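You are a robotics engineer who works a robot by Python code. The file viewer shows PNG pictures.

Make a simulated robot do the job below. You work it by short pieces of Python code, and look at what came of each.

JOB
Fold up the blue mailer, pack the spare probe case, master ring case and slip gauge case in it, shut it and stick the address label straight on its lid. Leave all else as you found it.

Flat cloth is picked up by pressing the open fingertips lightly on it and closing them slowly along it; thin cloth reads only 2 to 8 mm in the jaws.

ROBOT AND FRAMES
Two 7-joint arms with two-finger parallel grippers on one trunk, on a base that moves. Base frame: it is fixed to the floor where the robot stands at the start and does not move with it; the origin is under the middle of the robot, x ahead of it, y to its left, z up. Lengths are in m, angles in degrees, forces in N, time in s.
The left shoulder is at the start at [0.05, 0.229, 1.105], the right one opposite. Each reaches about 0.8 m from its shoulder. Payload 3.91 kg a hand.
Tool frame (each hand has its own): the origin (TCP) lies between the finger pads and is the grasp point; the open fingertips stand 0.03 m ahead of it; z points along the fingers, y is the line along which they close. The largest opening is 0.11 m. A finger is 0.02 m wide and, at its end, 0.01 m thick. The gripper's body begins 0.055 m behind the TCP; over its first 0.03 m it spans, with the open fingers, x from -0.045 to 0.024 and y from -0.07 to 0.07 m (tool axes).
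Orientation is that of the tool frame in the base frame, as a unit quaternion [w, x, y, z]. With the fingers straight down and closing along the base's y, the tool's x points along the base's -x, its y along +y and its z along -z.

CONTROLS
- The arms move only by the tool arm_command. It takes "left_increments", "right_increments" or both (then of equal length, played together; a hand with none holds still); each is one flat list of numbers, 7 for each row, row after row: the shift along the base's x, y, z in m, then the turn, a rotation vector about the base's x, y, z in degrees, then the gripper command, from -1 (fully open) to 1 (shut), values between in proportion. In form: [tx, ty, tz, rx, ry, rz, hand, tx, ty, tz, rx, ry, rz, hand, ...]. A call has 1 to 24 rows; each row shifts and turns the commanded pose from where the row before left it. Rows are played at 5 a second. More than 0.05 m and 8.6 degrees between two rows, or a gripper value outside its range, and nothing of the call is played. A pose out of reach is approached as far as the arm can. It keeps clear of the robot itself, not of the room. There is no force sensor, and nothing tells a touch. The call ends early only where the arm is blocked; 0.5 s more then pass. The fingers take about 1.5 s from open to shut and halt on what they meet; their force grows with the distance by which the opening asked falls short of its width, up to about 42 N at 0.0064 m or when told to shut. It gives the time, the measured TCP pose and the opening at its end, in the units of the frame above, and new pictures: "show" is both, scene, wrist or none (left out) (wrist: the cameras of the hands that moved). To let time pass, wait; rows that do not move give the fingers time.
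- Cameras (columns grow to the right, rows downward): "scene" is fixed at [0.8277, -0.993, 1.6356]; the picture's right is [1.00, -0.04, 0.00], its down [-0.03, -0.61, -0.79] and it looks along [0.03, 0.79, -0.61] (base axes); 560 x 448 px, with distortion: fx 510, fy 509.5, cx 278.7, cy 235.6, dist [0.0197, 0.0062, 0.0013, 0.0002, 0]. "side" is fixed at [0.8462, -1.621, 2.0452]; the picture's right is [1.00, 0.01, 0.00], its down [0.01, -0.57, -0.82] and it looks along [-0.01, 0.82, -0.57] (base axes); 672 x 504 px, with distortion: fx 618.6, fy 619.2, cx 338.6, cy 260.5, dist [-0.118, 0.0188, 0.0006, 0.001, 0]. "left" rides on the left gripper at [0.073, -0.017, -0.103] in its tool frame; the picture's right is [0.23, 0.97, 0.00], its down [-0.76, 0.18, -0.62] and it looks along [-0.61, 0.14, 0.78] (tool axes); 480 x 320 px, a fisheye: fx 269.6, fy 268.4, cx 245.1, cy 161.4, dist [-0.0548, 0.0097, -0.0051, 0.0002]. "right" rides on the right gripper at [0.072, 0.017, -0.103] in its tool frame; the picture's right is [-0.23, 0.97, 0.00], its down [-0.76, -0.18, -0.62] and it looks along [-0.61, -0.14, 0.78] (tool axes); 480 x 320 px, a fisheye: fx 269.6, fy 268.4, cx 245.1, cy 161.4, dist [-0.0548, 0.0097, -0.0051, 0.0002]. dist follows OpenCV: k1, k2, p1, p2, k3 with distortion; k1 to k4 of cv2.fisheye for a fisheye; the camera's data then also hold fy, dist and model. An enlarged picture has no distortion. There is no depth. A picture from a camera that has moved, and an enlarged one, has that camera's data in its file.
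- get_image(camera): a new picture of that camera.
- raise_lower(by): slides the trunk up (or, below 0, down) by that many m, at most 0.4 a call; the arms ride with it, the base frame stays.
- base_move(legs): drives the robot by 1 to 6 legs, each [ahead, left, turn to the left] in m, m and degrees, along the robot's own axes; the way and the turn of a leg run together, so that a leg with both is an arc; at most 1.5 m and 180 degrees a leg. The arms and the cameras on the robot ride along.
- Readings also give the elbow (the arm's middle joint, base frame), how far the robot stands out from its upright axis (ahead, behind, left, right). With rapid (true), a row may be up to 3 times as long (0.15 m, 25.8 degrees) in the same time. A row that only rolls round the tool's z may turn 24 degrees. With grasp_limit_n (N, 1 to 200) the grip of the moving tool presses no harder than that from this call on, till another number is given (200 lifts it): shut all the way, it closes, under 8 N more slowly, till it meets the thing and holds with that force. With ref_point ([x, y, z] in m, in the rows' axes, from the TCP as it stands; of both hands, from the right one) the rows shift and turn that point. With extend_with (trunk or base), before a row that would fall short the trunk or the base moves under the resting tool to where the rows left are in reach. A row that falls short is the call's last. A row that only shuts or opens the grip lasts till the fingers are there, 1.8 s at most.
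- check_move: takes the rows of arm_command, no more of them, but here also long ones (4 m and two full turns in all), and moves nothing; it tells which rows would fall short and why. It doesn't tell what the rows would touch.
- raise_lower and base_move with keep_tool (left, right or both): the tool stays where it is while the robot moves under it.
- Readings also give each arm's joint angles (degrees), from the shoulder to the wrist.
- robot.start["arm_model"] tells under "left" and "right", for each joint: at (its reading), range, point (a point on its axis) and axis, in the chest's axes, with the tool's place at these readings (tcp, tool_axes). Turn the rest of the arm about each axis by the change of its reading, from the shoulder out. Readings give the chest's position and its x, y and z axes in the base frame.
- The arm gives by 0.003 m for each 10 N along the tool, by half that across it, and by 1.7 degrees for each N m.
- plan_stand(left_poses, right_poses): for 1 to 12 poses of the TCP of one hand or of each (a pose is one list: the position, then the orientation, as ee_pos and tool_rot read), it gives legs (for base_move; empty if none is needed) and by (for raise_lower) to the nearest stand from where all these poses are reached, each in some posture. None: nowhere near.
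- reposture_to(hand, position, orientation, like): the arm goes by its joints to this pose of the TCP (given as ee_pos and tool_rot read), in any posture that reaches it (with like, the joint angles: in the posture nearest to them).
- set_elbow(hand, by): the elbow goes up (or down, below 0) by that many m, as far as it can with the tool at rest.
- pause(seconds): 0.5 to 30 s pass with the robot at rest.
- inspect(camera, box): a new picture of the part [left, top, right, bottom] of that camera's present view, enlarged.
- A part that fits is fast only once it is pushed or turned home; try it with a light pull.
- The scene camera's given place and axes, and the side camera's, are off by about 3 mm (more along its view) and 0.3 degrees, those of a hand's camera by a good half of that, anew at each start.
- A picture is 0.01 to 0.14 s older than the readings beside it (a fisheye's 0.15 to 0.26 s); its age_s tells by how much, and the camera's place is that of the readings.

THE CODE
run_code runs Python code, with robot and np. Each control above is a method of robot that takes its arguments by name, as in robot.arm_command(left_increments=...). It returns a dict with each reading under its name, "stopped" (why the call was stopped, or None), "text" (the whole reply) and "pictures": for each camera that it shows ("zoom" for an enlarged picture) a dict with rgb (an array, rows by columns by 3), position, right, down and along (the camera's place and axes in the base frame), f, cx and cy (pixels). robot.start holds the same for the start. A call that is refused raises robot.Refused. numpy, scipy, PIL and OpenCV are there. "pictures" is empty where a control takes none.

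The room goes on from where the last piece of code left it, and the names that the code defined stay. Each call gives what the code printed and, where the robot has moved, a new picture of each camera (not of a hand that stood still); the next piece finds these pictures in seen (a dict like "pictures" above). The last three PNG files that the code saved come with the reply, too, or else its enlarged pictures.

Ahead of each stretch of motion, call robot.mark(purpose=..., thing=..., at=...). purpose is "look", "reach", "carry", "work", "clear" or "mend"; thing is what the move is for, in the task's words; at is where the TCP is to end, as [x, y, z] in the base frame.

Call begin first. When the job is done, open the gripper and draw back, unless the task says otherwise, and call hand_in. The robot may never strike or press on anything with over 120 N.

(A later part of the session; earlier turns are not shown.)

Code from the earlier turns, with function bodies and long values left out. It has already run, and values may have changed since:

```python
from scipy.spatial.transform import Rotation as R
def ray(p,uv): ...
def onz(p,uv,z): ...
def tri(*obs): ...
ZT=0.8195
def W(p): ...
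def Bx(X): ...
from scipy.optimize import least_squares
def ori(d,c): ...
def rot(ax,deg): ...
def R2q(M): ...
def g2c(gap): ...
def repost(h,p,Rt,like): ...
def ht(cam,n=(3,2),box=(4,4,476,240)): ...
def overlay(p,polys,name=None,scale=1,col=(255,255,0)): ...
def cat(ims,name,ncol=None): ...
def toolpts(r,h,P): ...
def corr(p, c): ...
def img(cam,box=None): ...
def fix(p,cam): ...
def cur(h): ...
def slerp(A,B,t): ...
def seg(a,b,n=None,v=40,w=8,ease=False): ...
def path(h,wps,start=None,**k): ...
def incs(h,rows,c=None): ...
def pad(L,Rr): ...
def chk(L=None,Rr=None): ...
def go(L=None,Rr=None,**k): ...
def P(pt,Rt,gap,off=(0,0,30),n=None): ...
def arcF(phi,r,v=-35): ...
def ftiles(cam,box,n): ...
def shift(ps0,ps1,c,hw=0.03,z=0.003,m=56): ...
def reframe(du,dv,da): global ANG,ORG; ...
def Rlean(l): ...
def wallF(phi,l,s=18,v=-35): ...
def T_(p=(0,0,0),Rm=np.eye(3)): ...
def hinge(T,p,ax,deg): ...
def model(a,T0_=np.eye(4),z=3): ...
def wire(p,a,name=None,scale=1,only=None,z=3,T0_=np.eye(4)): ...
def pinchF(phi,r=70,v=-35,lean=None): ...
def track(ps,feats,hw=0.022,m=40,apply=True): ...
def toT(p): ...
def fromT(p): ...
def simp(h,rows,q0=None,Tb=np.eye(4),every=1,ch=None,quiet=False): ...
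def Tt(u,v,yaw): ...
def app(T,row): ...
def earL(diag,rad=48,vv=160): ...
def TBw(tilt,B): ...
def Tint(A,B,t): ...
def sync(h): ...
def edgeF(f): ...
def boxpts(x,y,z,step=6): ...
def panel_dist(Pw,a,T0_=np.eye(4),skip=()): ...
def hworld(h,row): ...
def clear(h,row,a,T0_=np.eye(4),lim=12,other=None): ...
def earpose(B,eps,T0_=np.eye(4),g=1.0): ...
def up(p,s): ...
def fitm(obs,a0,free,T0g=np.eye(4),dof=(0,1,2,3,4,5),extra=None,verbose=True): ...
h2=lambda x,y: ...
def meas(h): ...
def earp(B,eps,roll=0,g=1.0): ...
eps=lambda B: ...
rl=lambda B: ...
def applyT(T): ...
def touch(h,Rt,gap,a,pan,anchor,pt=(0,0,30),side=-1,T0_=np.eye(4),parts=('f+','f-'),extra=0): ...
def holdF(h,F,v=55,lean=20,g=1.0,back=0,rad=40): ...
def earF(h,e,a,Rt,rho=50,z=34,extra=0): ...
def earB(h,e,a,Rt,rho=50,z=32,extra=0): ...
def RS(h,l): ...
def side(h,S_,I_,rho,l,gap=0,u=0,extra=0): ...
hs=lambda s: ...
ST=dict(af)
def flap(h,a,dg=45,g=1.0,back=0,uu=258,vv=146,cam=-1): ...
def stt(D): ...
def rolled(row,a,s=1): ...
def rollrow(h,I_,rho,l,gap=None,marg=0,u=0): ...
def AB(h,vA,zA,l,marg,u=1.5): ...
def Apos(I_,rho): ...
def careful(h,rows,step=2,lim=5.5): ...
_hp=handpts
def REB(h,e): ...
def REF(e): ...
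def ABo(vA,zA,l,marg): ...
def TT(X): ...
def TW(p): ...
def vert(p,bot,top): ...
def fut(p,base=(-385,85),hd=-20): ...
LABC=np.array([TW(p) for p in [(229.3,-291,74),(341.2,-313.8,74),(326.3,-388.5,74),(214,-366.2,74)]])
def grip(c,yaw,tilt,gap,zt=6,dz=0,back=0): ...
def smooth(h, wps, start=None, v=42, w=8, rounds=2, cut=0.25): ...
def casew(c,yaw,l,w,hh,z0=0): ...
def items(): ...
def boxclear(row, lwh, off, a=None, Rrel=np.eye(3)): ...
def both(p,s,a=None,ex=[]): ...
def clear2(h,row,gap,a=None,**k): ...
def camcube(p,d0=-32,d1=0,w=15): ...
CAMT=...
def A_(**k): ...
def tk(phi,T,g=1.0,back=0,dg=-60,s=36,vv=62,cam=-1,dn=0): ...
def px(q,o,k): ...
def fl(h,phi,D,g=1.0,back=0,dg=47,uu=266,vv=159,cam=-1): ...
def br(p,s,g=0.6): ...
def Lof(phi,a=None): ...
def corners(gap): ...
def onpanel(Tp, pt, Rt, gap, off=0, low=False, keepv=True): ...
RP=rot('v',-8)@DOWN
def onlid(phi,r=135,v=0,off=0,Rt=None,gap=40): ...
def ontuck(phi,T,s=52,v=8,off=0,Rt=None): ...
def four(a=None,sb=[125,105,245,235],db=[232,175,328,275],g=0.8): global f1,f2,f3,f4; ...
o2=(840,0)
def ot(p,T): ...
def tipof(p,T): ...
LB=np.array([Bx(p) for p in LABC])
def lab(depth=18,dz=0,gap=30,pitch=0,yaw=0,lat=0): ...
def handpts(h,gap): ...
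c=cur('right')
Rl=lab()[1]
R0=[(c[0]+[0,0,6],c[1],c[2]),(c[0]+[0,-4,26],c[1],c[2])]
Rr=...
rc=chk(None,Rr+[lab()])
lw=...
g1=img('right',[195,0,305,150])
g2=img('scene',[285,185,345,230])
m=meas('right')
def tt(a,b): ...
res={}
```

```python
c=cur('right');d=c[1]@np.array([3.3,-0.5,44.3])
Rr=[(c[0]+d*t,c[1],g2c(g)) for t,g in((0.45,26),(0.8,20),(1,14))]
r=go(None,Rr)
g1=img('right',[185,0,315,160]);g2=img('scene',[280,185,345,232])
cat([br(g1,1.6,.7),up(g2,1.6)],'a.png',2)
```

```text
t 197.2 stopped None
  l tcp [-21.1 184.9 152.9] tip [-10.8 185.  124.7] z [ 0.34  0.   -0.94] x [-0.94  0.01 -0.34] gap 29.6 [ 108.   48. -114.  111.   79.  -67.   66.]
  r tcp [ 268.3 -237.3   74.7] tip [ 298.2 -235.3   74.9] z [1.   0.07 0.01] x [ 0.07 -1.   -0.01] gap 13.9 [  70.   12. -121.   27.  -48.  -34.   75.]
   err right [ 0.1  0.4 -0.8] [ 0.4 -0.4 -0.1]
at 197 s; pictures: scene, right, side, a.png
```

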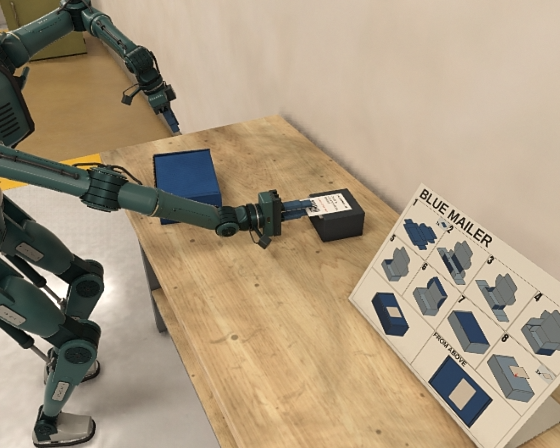

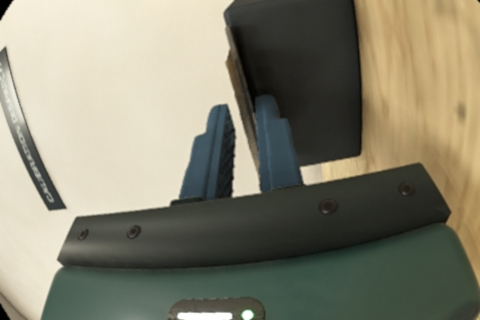

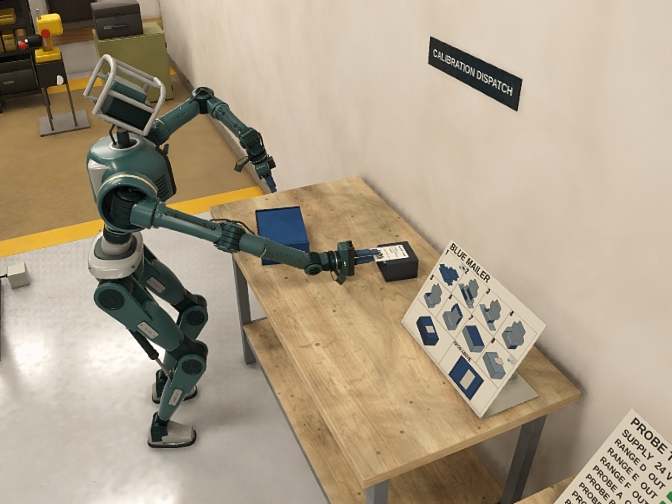

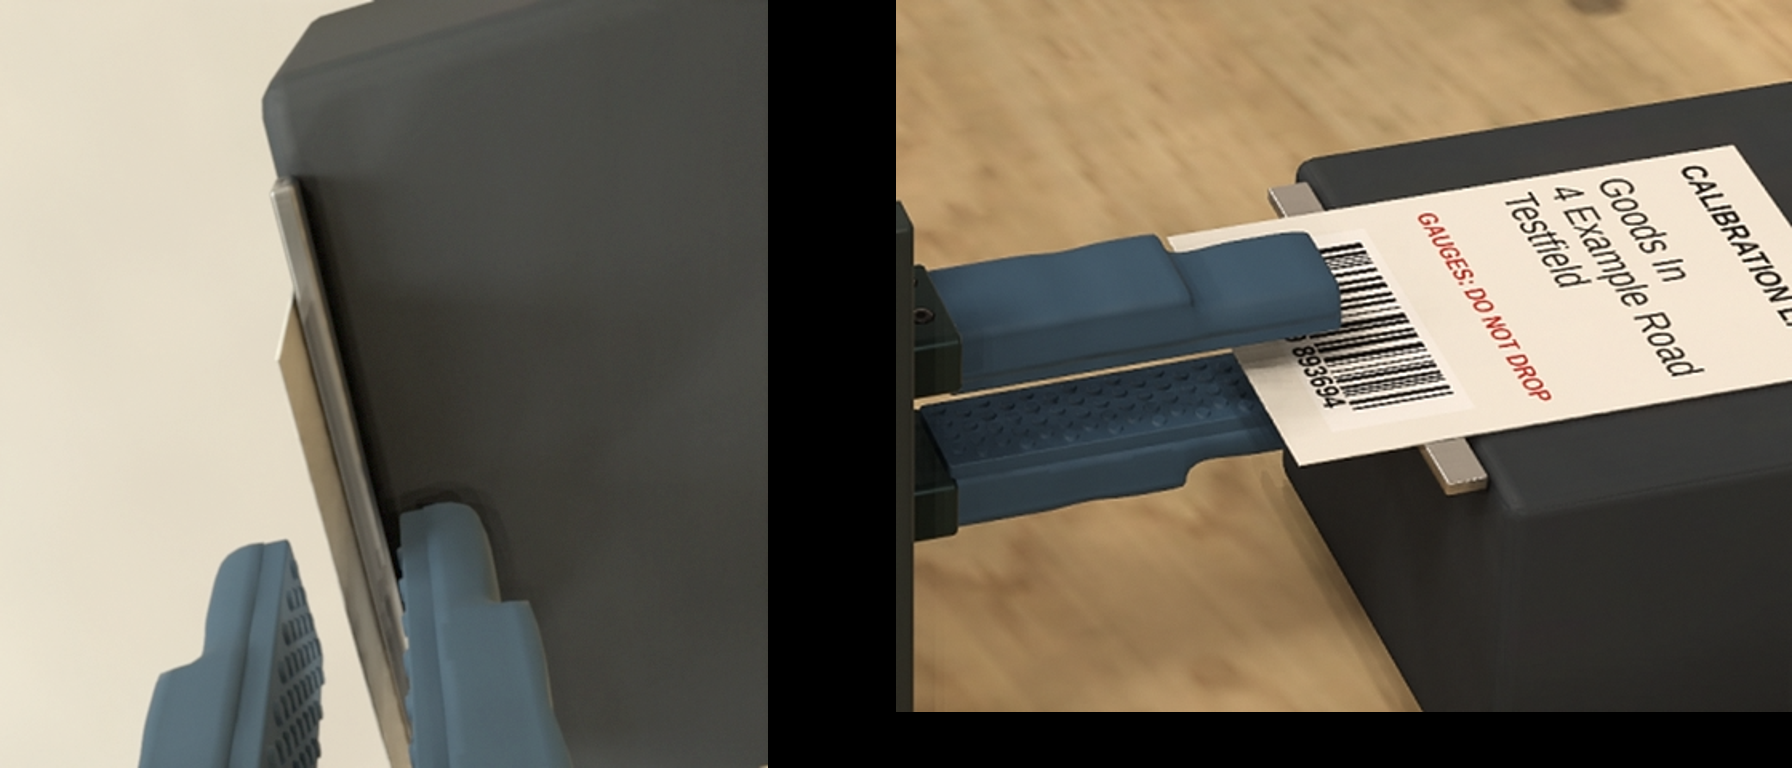

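```python
m=meas('right')
X,e=tri((g1,np.array((278,361))/1.6),(g2,np.array((1299-896,465))/1.6));tl=m[1].T@(Bx(X)-m[0]);print(np.round(Bx(X),1),e,'tool',np.round(tl,1))
dz=float(np.clip(-(tl[1]-0.25),0,2.5));print('raise',dz)
c=cur('right');p=c[0]+[0,0,dz]
r=go(None,[(p,c[1],g2c(8)),(p,c[1],1.0)])
g1=img('right',[185,0,315,160]);g2=img('scene',[280,180,370,245])
cat([br(g1,1.6,.7),overlay(g2,lw,None,1.6)],'a.png',2)
```

```text
[ 284.1 -274.1   75.2] [0.0003351262627520603, 0.0003351262627521753] tool [37.8 -0.6 13.3]
raise 0.8845404119433201
t 198.3 stopped None
  l tcp [-19.8 185.8 152.4] tip [ -9.6 185.8 124.2] z [ 0.34  0.   -0.94] x [-0.94  0.01 -0.34] gap 29.6 [ 108.   48. -114.  111.   79.  -67.   66.]
  r tcp [ 269.9 -237.2   76.4] tip [ 299.9 -235.2   76.6] z [1.   0.07 0.01] x [ 0.07 -1.   -0.01] gap 0.1 [  70.   12. -121.   27.  -48.  -34.   75.]
   err right [1.8 0.5 0. ] [ 0.4 -0.4 -0.1]
at 198 s; pictures: scene, right, side, a.png
```

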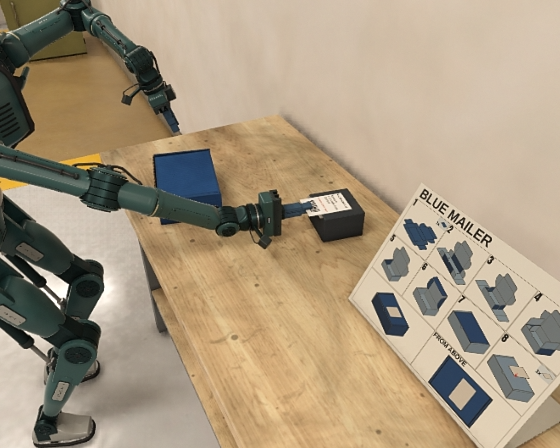

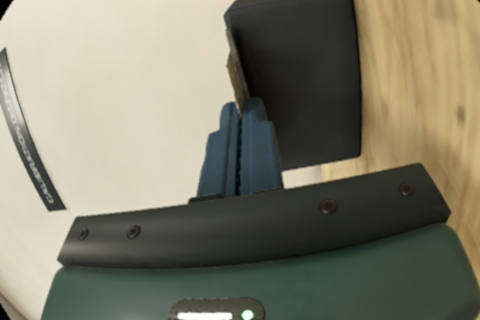

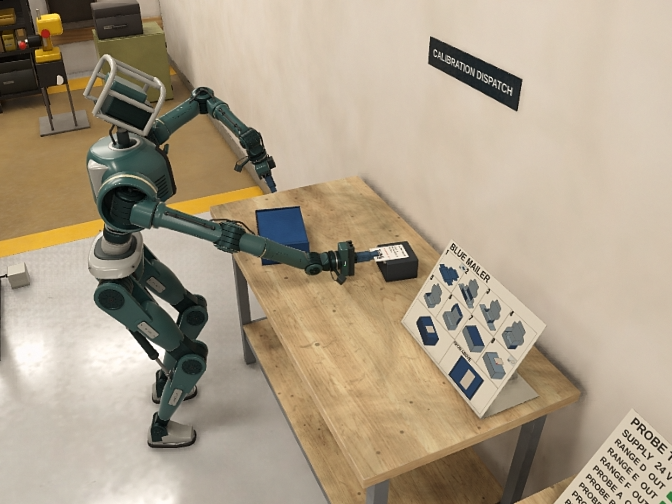

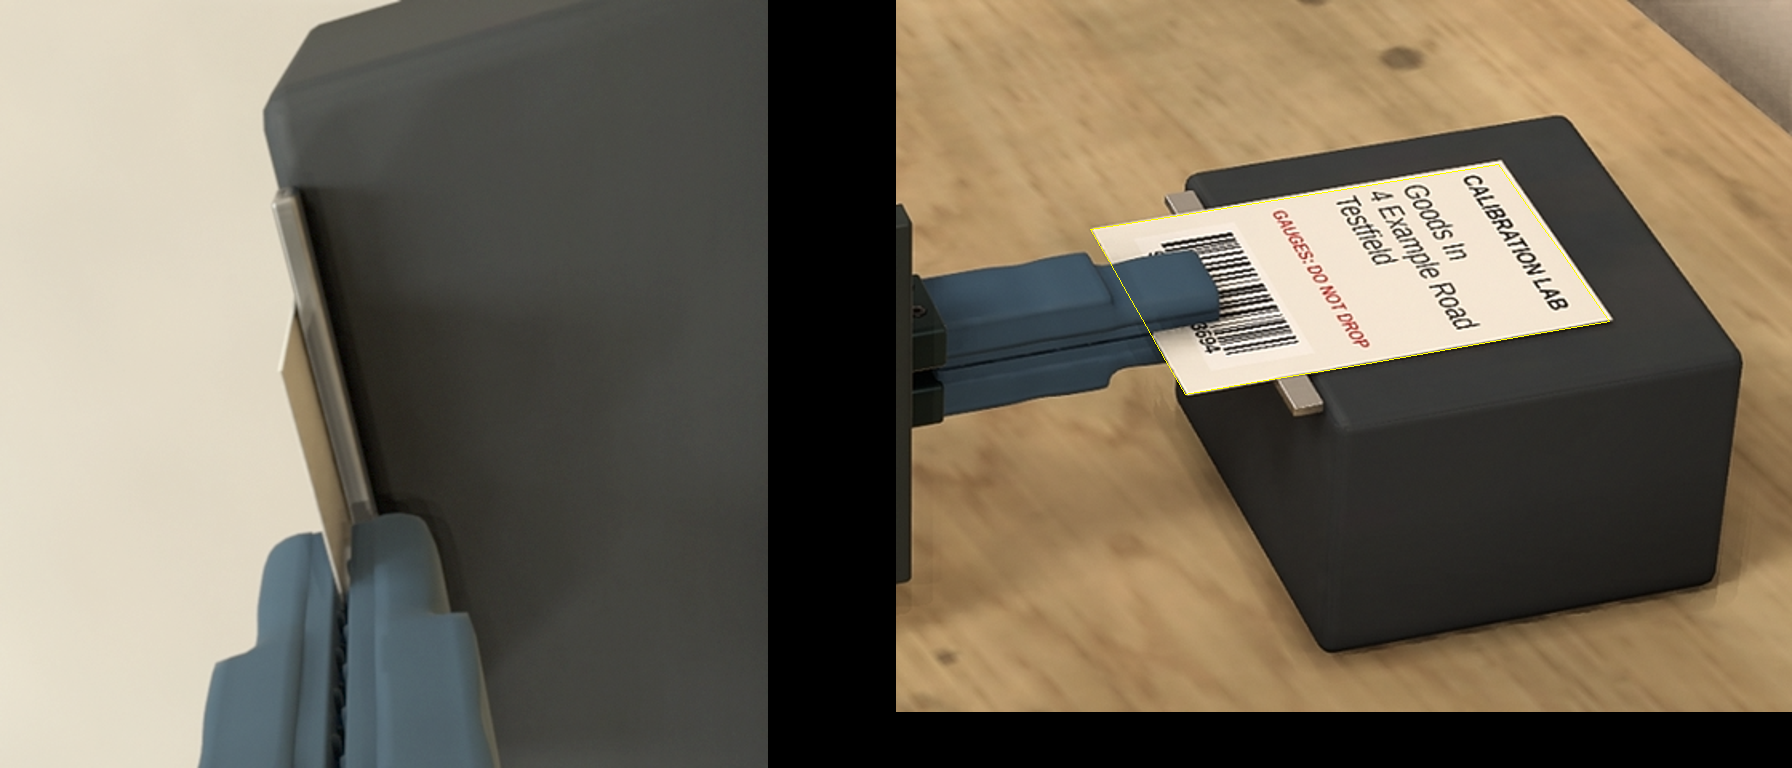

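```python
c=cur('right');z=c[1][:,2]
Rr=[(c[0]-z*a+[0,0,b],c[1],1.0) for a,b in((5,2),(15,7),(32,16),(55,30))]
robot.mark(purpose='carry',thing='address label',at=[float(x) for x in W((-70,-20,95))])
r=go(None,Rr)
g1=img('right',[150,0,330,180]);g2=img('scene',[255,165,370,245]);g3=img('side',[335,220,425,285])
cat([br(g1,1.4,.7),up(g2,1.5),up(g3,1.25)],'a.png',2)
```

```text
t 199.6 stopped None
  l tcp [-19.8 185.8 152.5] tip [ -9.6 185.8 124.3] z [ 0.34  0.   -0.94] x [-0.94  0.01 -0.34] gap 29.6 [ 108.   48. -114.  111.   79.  -67.   66.]
  r tcp [ 215.4 -241.6  106. ] tip [ 245.4 -239.6  106.2] z [1.   0.07 0.01] x [ 0.07 -1.   -0.01] gap 0.1 [  80.   28. -121.   64.  -36.  -47.   55.]
   err right [ 2.2 -0.2 -0.4] [ 0.4 -0.3 -0.1]
at 200 s; pictures: scene, right, side, a.png
```

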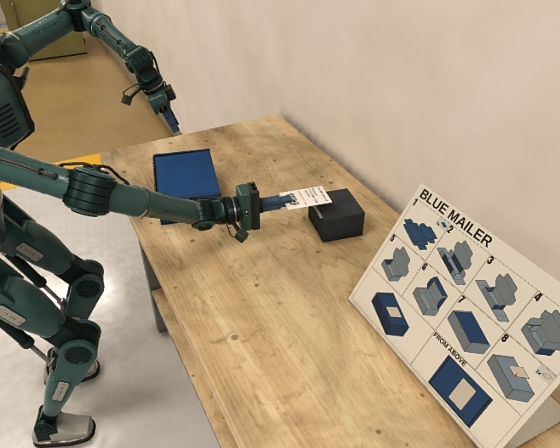

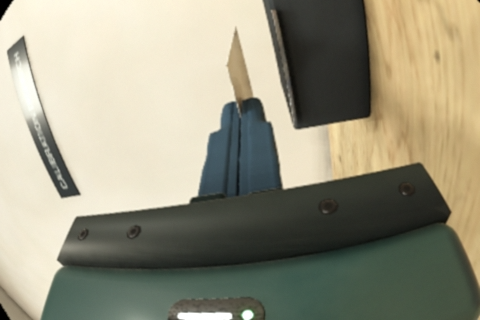

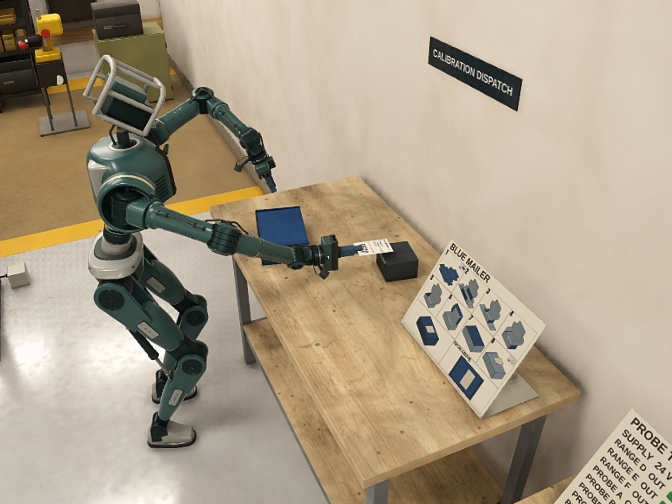

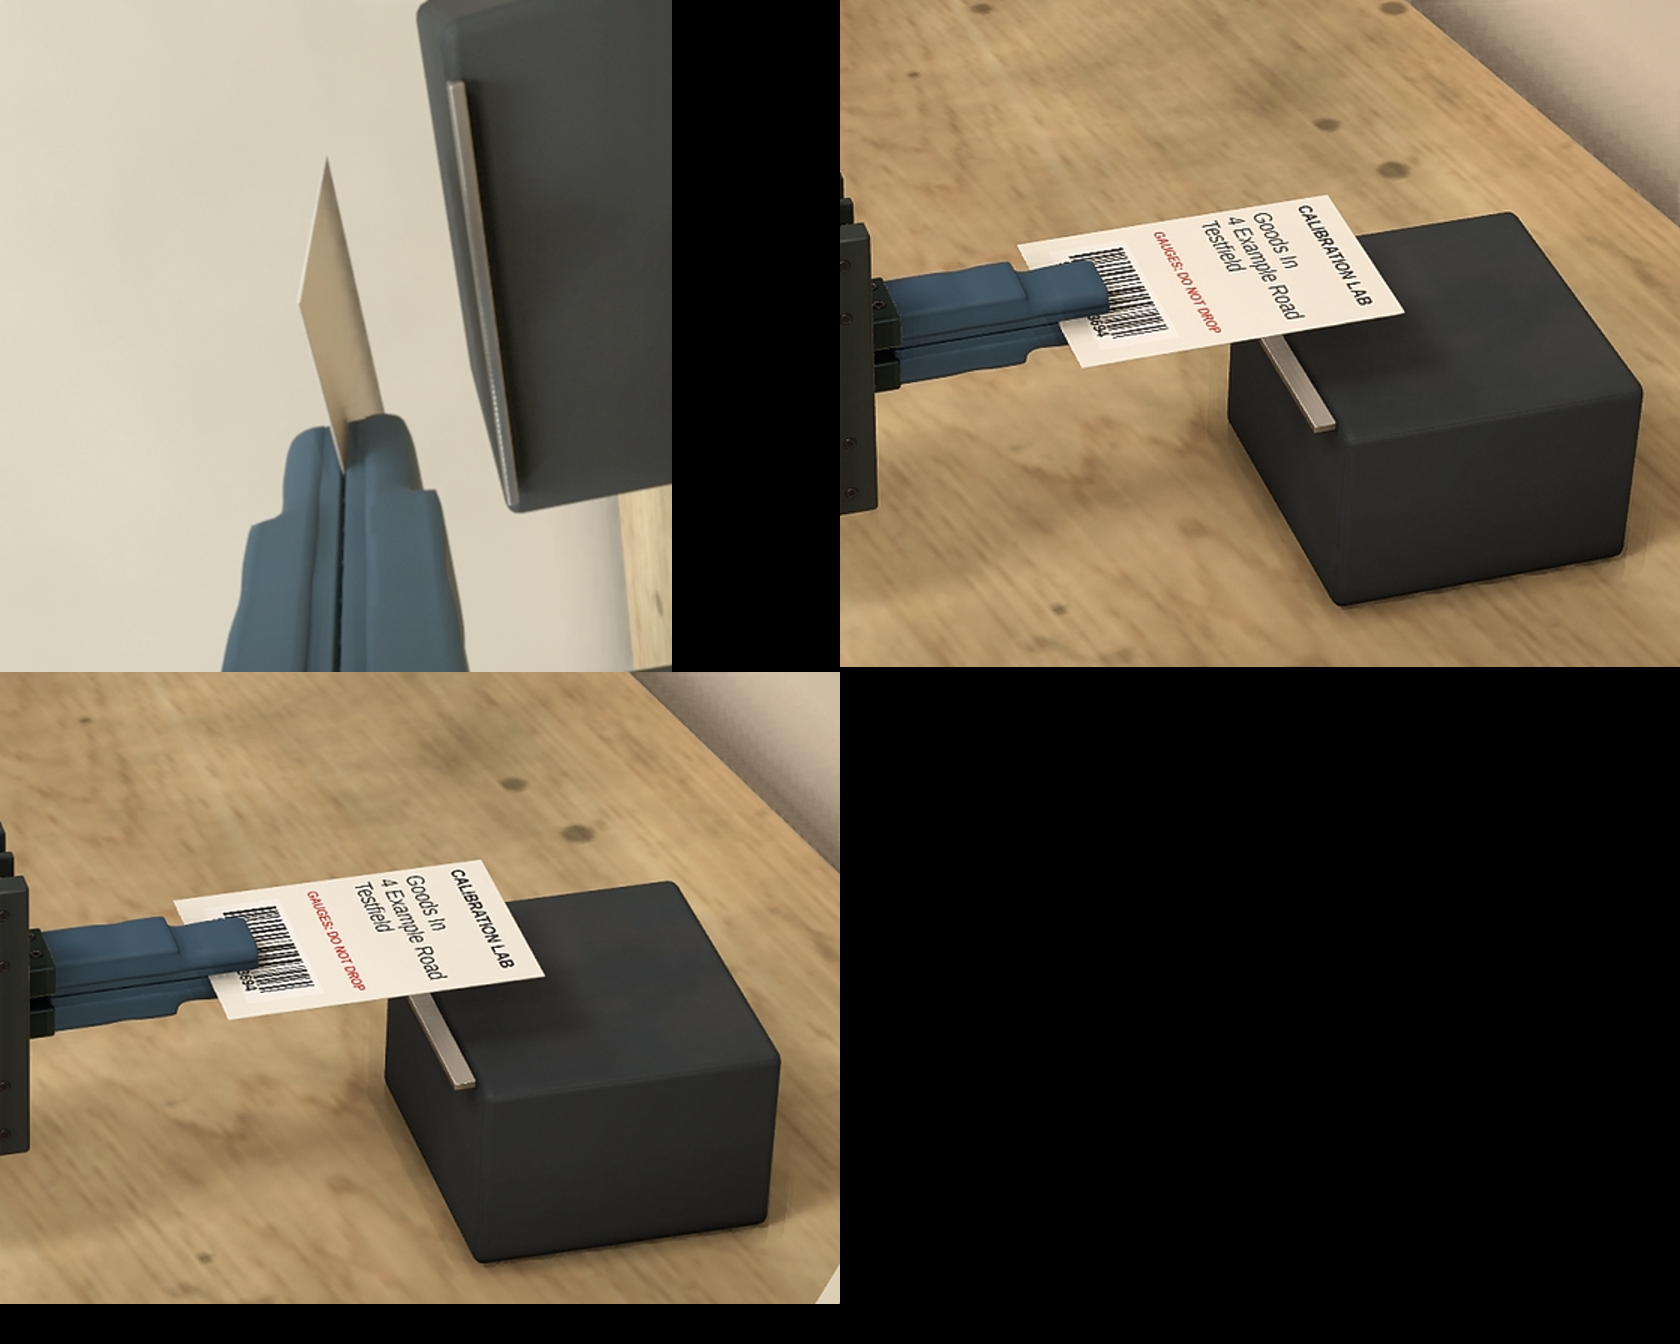

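```python
m=meas('right')
ob=[(g2,(0,1),px((1017,244),o2,1.5)),(g2,(1,1),px((1326,195),o2,1.5)),(g2,(1,-1),px((1404,313),o2,1.5)),(g2,(0,-1),px((1082,367),o2,1.5)),
(g3,(0,1),px((173,900),(0,672),1.25)),(g3,(1,1),px((481,860),(0,672),1.25)),(g3,(1,-1),px((545,976),(0,672),1.25)),(g3,(0,-1),px((228,1020),(0,672),1.25)),
(g1,(1,-1),px((327,156),(0,0),1.4)),(g1,(0,-1),px((299,302),(0,0),1.4))]
def labpts(x,m): # label corners from pose x=(x,y,z of near edge centre in tool, rotvec, length, width)
    Rr_=R.from_rotvec(np.radians(x[3:6])).as_matrix()
    return lambda a,b: m[0]+m[1]@(x[:3]+Rr_@np.array([-b*x[7]/2,0,a*x[6]]))
def f(x):
    F_=labpts(x,m);o=[]
    for p,ab,uv in ob:
        oo,v=ray(p,uv);dd=(W(F_(*ab))-oo)*1000;o+=list(dd-v*(dd@v))
    return np.array(o)
s=least_squares(f,[0,0,13,0,0,0,114,76.]);LX=s.x;print(np.round(LX,2),np.round(np.linalg.norm(s.fun.reshape(-1,3),axis=1),1))
h1=img('scene',[145,135,235,230]);h2=img('side',[250,195,322,270]);h3=img('left',[0,0,240,200])
cat([br(h1,1.5,.75),br(h2,1.25,.75),br(h3,1.4,.8)],'a.png',2)
```

```text
[-1.1000e-01 -1.6500e+00  1.0490e+01 -4.1000e-01 -4.9000e-01  8.3000e-01
  1.1412e+02  7.5700e+01] [0.2 0.1 0.4 0.5 0.1 0.2 0.6 0.5 0.7 1.1]
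at 200 s; pictures: a.png
```

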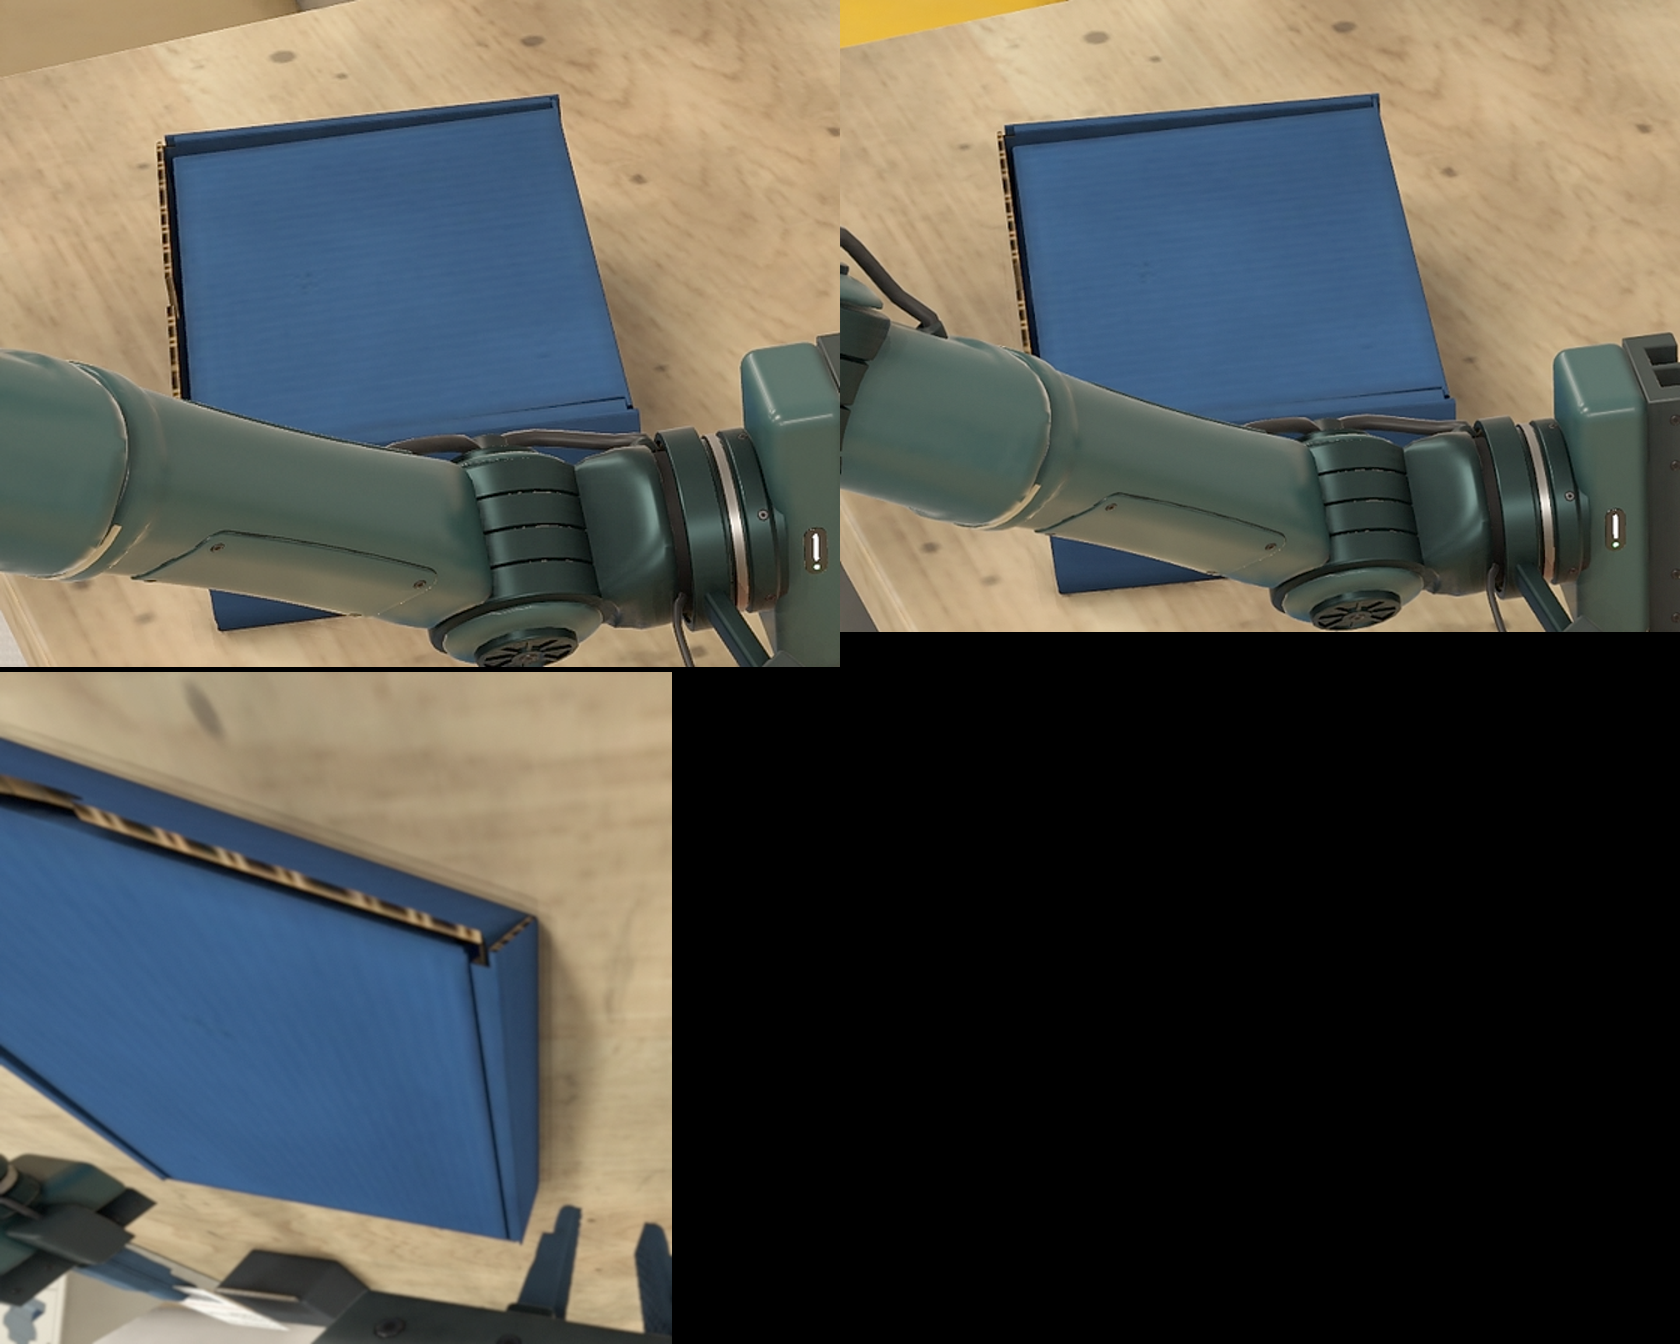

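```python
o5=(0,672)
obs=[(h1,'base',(-83,127,79),px((165,135),(0,0),1.5)),(h1,'base',(83,127,79),px((559,95),(0,0),1.5)),(h1,'base',(83,-127,78.5),px((638,409),(0,0),1.5)),(h1,'base',(-83,-127,1),px((220,630),(0,0),1.5)),(h1,'L',(316,115,0),px((174,158),(0,0),1.5)),(h1,'F',(-156.7,124,1.5),px((160,144),(0,0),1.5)),
(h2,'base',(-83,127,79),px((1004,126),o2,1.25)),(h2,'base',(83,127,79),px((1379,94),o2,1.25)),(h2,'base',(83,-127,78.5),px((1455,400),o2,1.25)),(h2,'base',(-83,-127,1),px((1060,593),o2,1.25)),(h2,'L',(316,115,0),px((1014,150),o2,1.25)),(h1,'B',(157,-124,0),px((634,406),(0,0),1.5)),
(h3,'base',(-83,127,1),px((537,917),o5,1.4)),(h3,'base',(83,127,78.5),px((522,1242),o5,1.4)),(h3,'F',(-156.7,124,0),px((483,930),o5,1.4)),(h3,'L',(316,115,0),px((467,950),o5,1.4))]
T,a=fitm(obs,A_(L=Lof(-1.3)),['L','F','B'],dof=(0,1,5));print('phi',180-a['B']-a['L'])
print('edge yaw from scene',[np.degrees(np.arctan2(*(Bx(onz(p,b,ZT+.079))-Bx(onz(p,a_,ZT+.079)))[[1,0]])) for p,a_,b in[(h1,px((165,135),(0,0),1.5),px((559,95),(0,0),1.5)),(h2,px((1004,126),o2,1.25),px((1379,94),o2,1.25))]])
```

```text
pos [-0.7 -1.5  0. ] rot [0.   0.   0.68] {'F': 86.7, 'B': 92.1, 'L': 90.2, 'EBl': 90.0, 'EFr': 90.0, 'EBr': 90.0, 'Dr': 89.5, 'Dl': 89.5, 'Sr': 90.0, 'Ir': 180.0, 'EFl': 90.0, 'Sl': 90.0, 'Il': 180.0, 'T': 89.0} res [1.2 1.9 0.8 0.9 1.  1.2 1.6 2.  1.1 1.  0.5 1.1 0.4 4.3 0.8 1.8]
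phi -2.312800026093285
edge yaw from scene [np.float64(0.14546946910692274), np.float64(0.42067196460062706)]
at 200 s; pictures: none, as the robot has not moved
```

```python
reframe(-0.7,-1.2,0.45);ST.update(F=86.7,B=91.9,T=89);ST['L']=Lof(-1.7)
def lidz(u): 
    Tl=model(ST)['L'][0];A=(Tl@[157,0,0,1])[:3];B_=(Tl@[316,0,0,1])[:3];return A[2]+(B_[2]-A[2])*(u-A[0])/(B_[0]-A[0])
print(lidz(58),lidz(-56))
LX2=LX.copy();LX2[:3]=[0,0,12];LX2[3:6]=[0,-0.4,0]
def labrow(u=58,v=-19,dz=0,pitch=9,yaw=0,g=1.0):
    Rt=rot('z',yaw-0.4)@rot('v',pitch)@ori([1,0,0],[0,-1,0])
    far=labpts(LX2,(np.zeros(3),Rt))(1,0)
    return (np.array([u,v,lidz(u)+0.3+dz])-far,Rt,g)
def labw(m): 
    F_=labpts(LX2,m);return np.array([F_(*ab) for ab in[(0,1),(1,1),(1,-1),(0,-1),(0,1)]])
print(np.round(labw(labrow()[:2]),1))
Rr=smooth('right',[labrow(u=75,v=-240,dz=36,pitch=6),labrow(u=52,v=-60,dz=26),labrow(dz=8)],v=40)
def pin(u=46,v=-19,dz=0,gap=40,Rt=None):
    Rt=RP if Rt is None else Rt;C=corners(gap)@Rt.T;near=C[C[:,2]<C[:,2].min()+0.3].mean(0)
    return (np.array([u,v,lidz(u)+dz])-near,Rt,g2c(gap))
Lr=smooth('left',[pin(u=35,v=60,dz=55),pin(dz=32)],v=30)
Lr=[cur('left')]*(len(Rr)-len(Lr))+Lr
for i,row in enumerate(Rr): print(i,np.round(row[0]+30*row[1][:,2]),round(labw(row[:2])[:,2].min()),clear('right',row,ST,lim=26,other=Lr[i]))
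print(clear('right',labrow(g=g2c(8)),ST,lim=26,other=pin(dz=2)))
simp('right',Rr,every=3);simp('left',Lr,every=6);rc=chk(Lr+[pin(dz=2)],Rr+[labrow()])
```

```text
77.62995909292093 74.24651807989476
[[-54.7  18.8  95.8]
 [ 58.   18.9  78. ]
 [ 58.  -56.9  77.9]
 [-54.7 -56.9  95.7]
 [-54.7  18.8  95.8]]
0 [ 204. -240.  109.] 108 ['hands 344']
1 [ 166. -240.  112.] 109 ['hands 337']
2 [ 129. -240.  114.] 110 ['hands 332']
3 [  91. -240.  117.] 111 ['hands 328']
4 [  53. -233.  119.] 112 ['hands 295']
5 [  18. -223.  121.] 112 ['hands 263']
6 [ -12. -200.  122.] 112 ['hands 229']
7 [ -30. -167.  122.] 110 ['hands 194']
8 [ -34. -130.  121.] 108 ['hands 146']
9 [-38. -92. 119.] 105 ['hands 100']
10 [-40. -54. 114.] 99 ['f+-F 24', 'hands 79']
11 [-37. -19. 101.] 86 ['f+-F 11', 'f+-L 15', 'f+-T 16', 'hands 79']
['f+-F 1', 'f+-L 4', 'f+-T 6', 'f--L 22', 'hands 63']
  0 e 0 0 [  79.   35. -117.   78.  -34.  -51.   45.] elbow [-205. -411.  283.]
  3 e 0 0 [  73.   51. -110.  108.  -32.  -64.   28.] elbow [-261. -473.  273.]
  6 e 0 0 [  63.   53. -104.  128.  -33.  -81.   16.] elbow [-283. -480.  242.]
  9 e 0 0 [ 52.  31. -94. 125. -32. -95.   2.] elbow [-247. -391.  168.]
  11 e 0 0 [ 44.  17. -89. 113. -37. -95.  -4.] elbow [-250. -318.  125.]
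  0 e 0 0 [ 106.   49. -112.  112.   78.  -68.   66.] elbow [-244.  433.  394.]
  6 e 0 0 [  98.   33. -100.   94.   85.  -77.   63.] elbow [-188.  363.  375.]
  11 e 0 0 [ 93.   6. -98.  65.  89. -80.  60.] elbow [-148.  226.  355.]
check 13 rows: every row is in reach
at 200 s; pictures: scene, side
```

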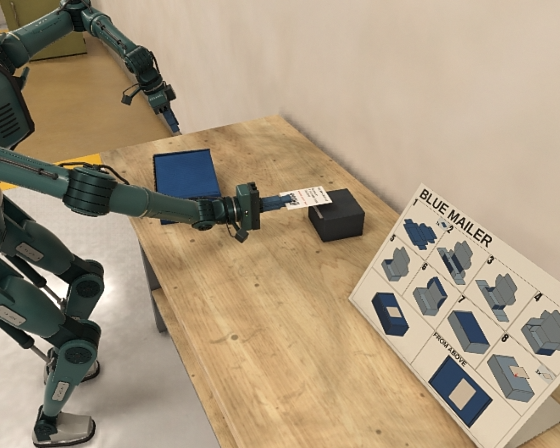

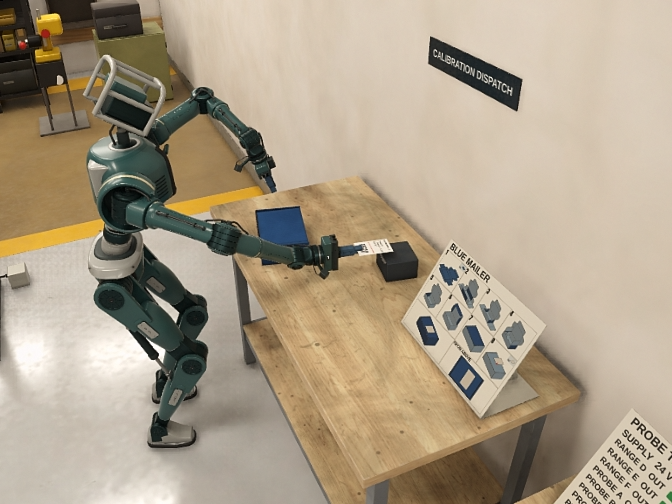

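```python
PT=10.5
Rr=smooth('right',[labrow(u=75,v=-240,dz=36,pitch=6),labrow(u=52,v=-60,dz=26,pitch=PT),labrow(dz=8,pitch=PT)],v=40)
Lr=smooth('left',[pin(u=35,v=60,dz=55),pin(dz=32)],v=26)
Lr=[cur('left')]*(len(Rr)-len(Lr))+Lr
print(clear('right',labrow(g=g2c(8),pitch=PT),ST,lim=26,other=pin(dz=2)))
assert 'every row' in chk(Lr,Rr)['text']
r=go(Lr,Rr)
def views():
    global h1,h2,h3,h4
    h1=img('scene',[145,135,235,230]);h2=img('side',[250,195,322,270]);h3=img('left');h4=img('right',[120,0,360,200])
    ex=[[W(x) for x in labw(meas('right'))]]
    wl=[[W(x) for x in v[1]] for k,v in model(ST,z=0).items() if k in('L',)]
    cat([overlay(h1,ex+wl,None,1.5),br(h2,1.25,.85),overlay(h3,ex+wl,None,1.75),br(h4,1.2,.8)],'a.png',2)
views()
```

```text
['f+-F 5', 'f+-L 7', 'f+-T 10', 'f--L 25', 'hands 59']
check 12 rows: every row is in reach
t 203.0 stopped None
  l tcp [ 53.3 -18.3 139.4] tip [ 57.5 -18.2 109.7] z [ 0.14  0.   -0.99] x [-0.99  0.   -0.14] gap 39.5 [  98.    5. -107.   64.   97.  -75.   59.]
  r tcp [-64.6 -17.6 109. ] tip [-35.1 -17.9 103.6] z [ 0.98 -0.01 -0.18] x [-0.01 -1.   -0.  ] gap 0.1 [  69.   12. -112.  113.  -15. -105.   18.]
   err left [ 2.2  0.7 -0.2] [ 0.1  0.1 -0. ]
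   err right [1.4 1.4 0.1] [ 0.1 -0.1 -0.2]
at 203 s; pictures: scene, right, left, side, a.png
```

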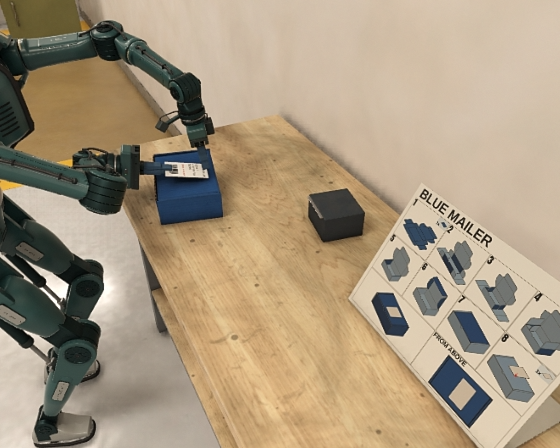

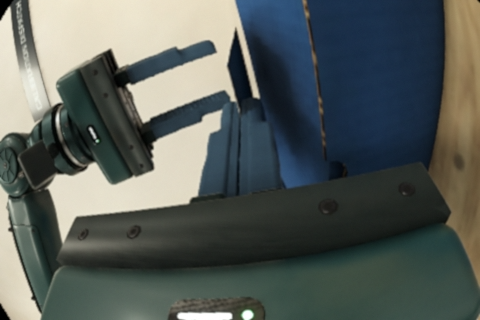

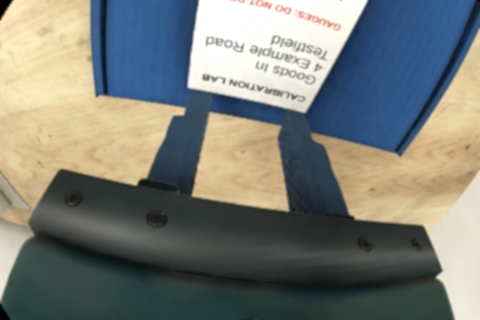

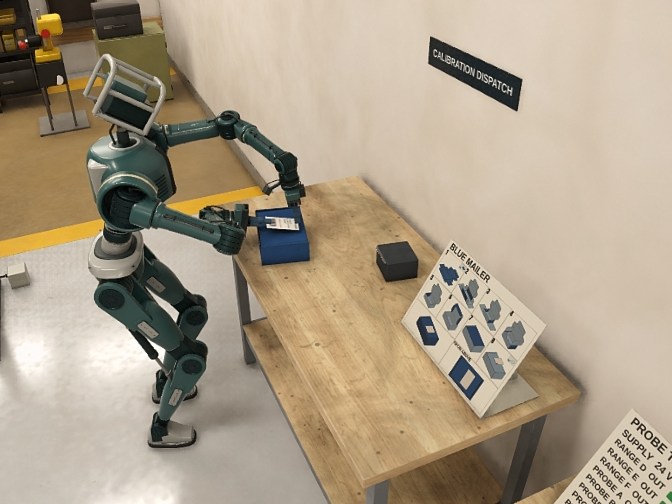

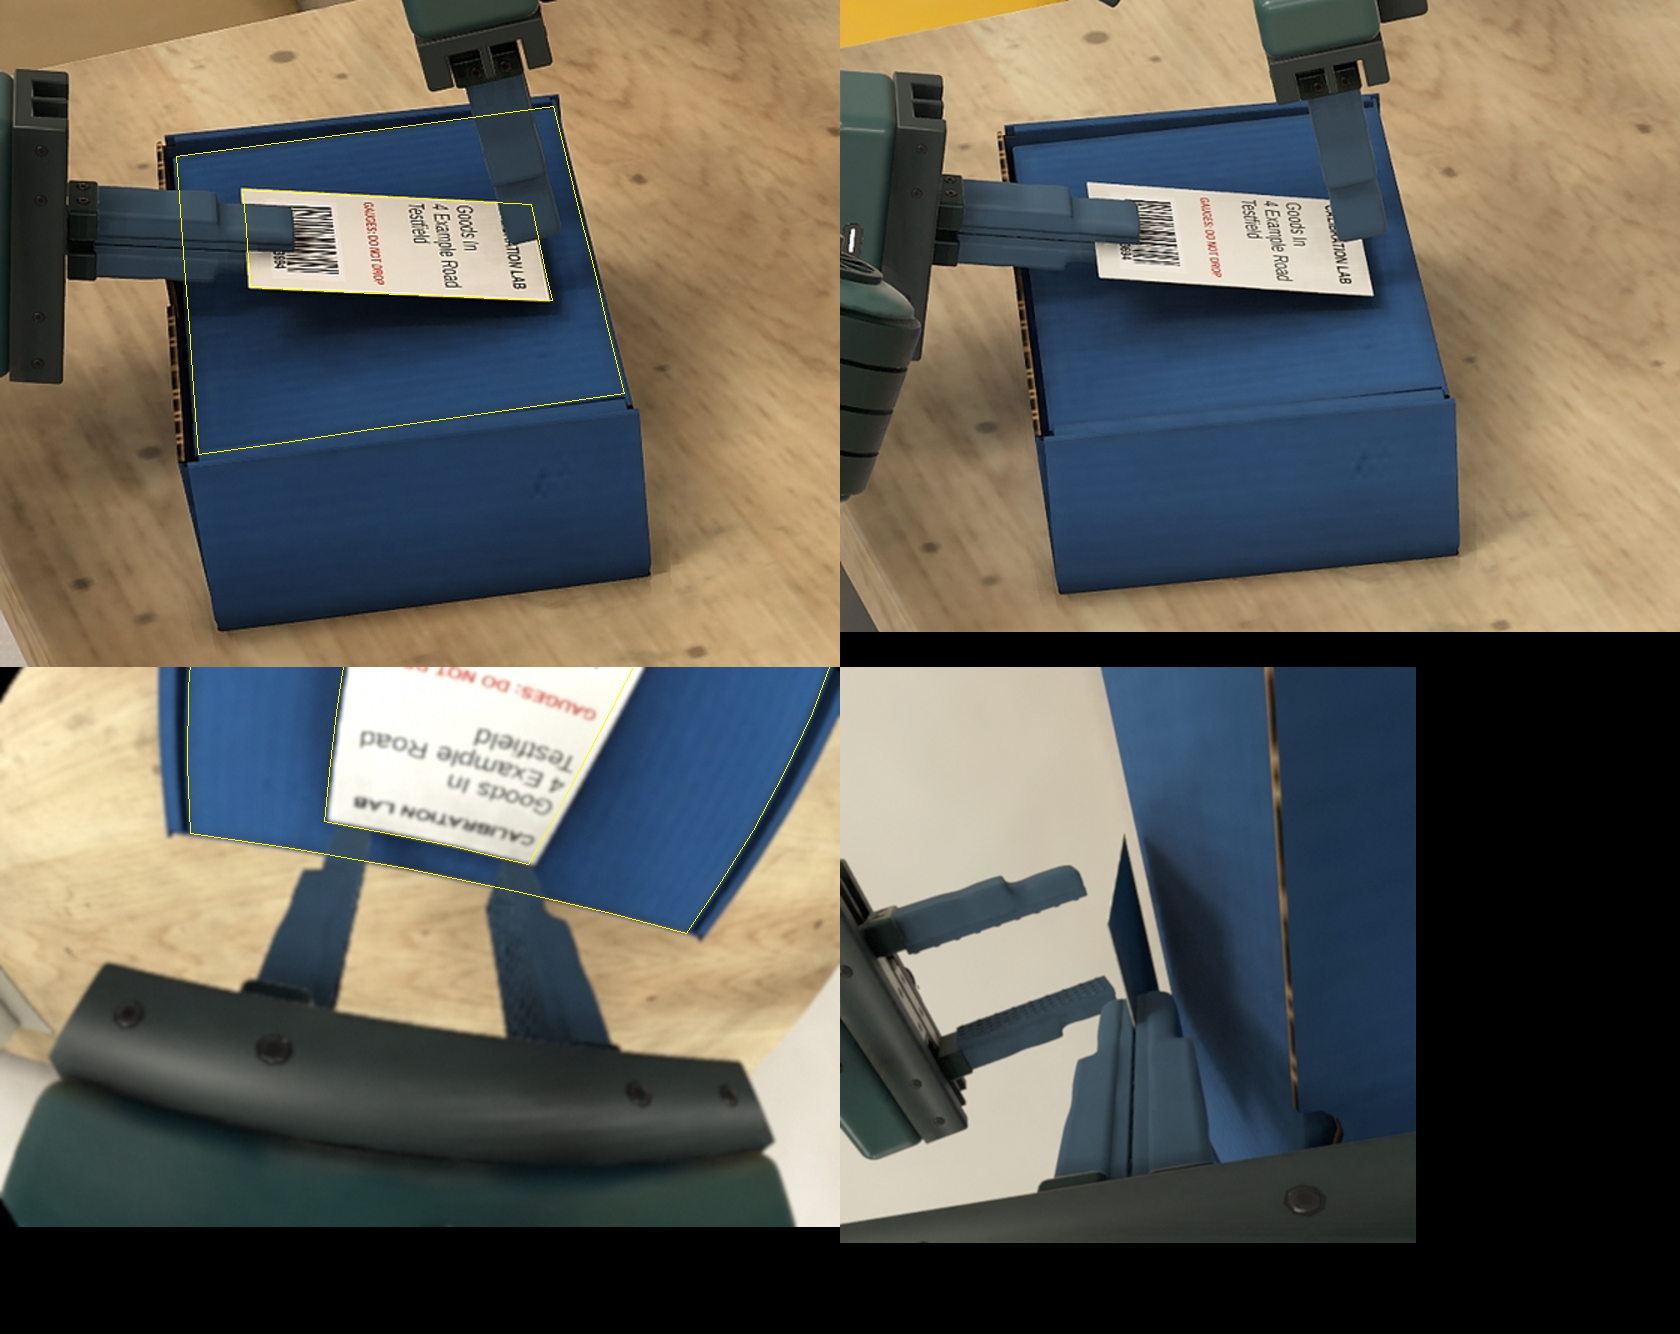

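```python
Rr=[labrow(u=57,v=-20,dz=d,pitch=PT) for d in (4,1,-0.5)]
Lr=[pin(u=44.5,v=-19.5,dz=d) for d in (22,13,7,3.5,1.6)]
r=go(Lr,Rr)
h1=img('scene',[175,150,225,190]);h2=img('side',[272,205,312,238]);h3=img('left',[150,20,340,160]);h4=img('right',[180,0,300,120])
cat([br(h1,1.5,.85),br(h2,1.25,.85),br(h3,1.4,.9),br(h4,1.4,.7)],'a.png',2)
```

```text
t 204.2 stopped None
  l tcp [ 50.3 -19.3 111.4] tip [ 54.5 -19.3  81.7] z [ 0.14  0.   -0.99] x [-0.99  0.   -0.14] gap 39.5 [  95.    5. -108.   64.   95.  -72.   59.]
  r tcp [-65.4 -20.6  99.7] tip [-35.8 -20.9  94.5] z [ 0.98 -0.01 -0.17] x [-0.01 -1.    0.  ] gap 0.1 [  68.   13. -113.  112.  -16. -105.   19.]
   err left [0.6 0.2 2.3] [ 0.1 -0.1 -0. ]
   err right [ 1.6 -0.6 -0.7] [-0.  -0.4 -0.3]
at 204 s; pictures: scene, right, left, side, a.png
```

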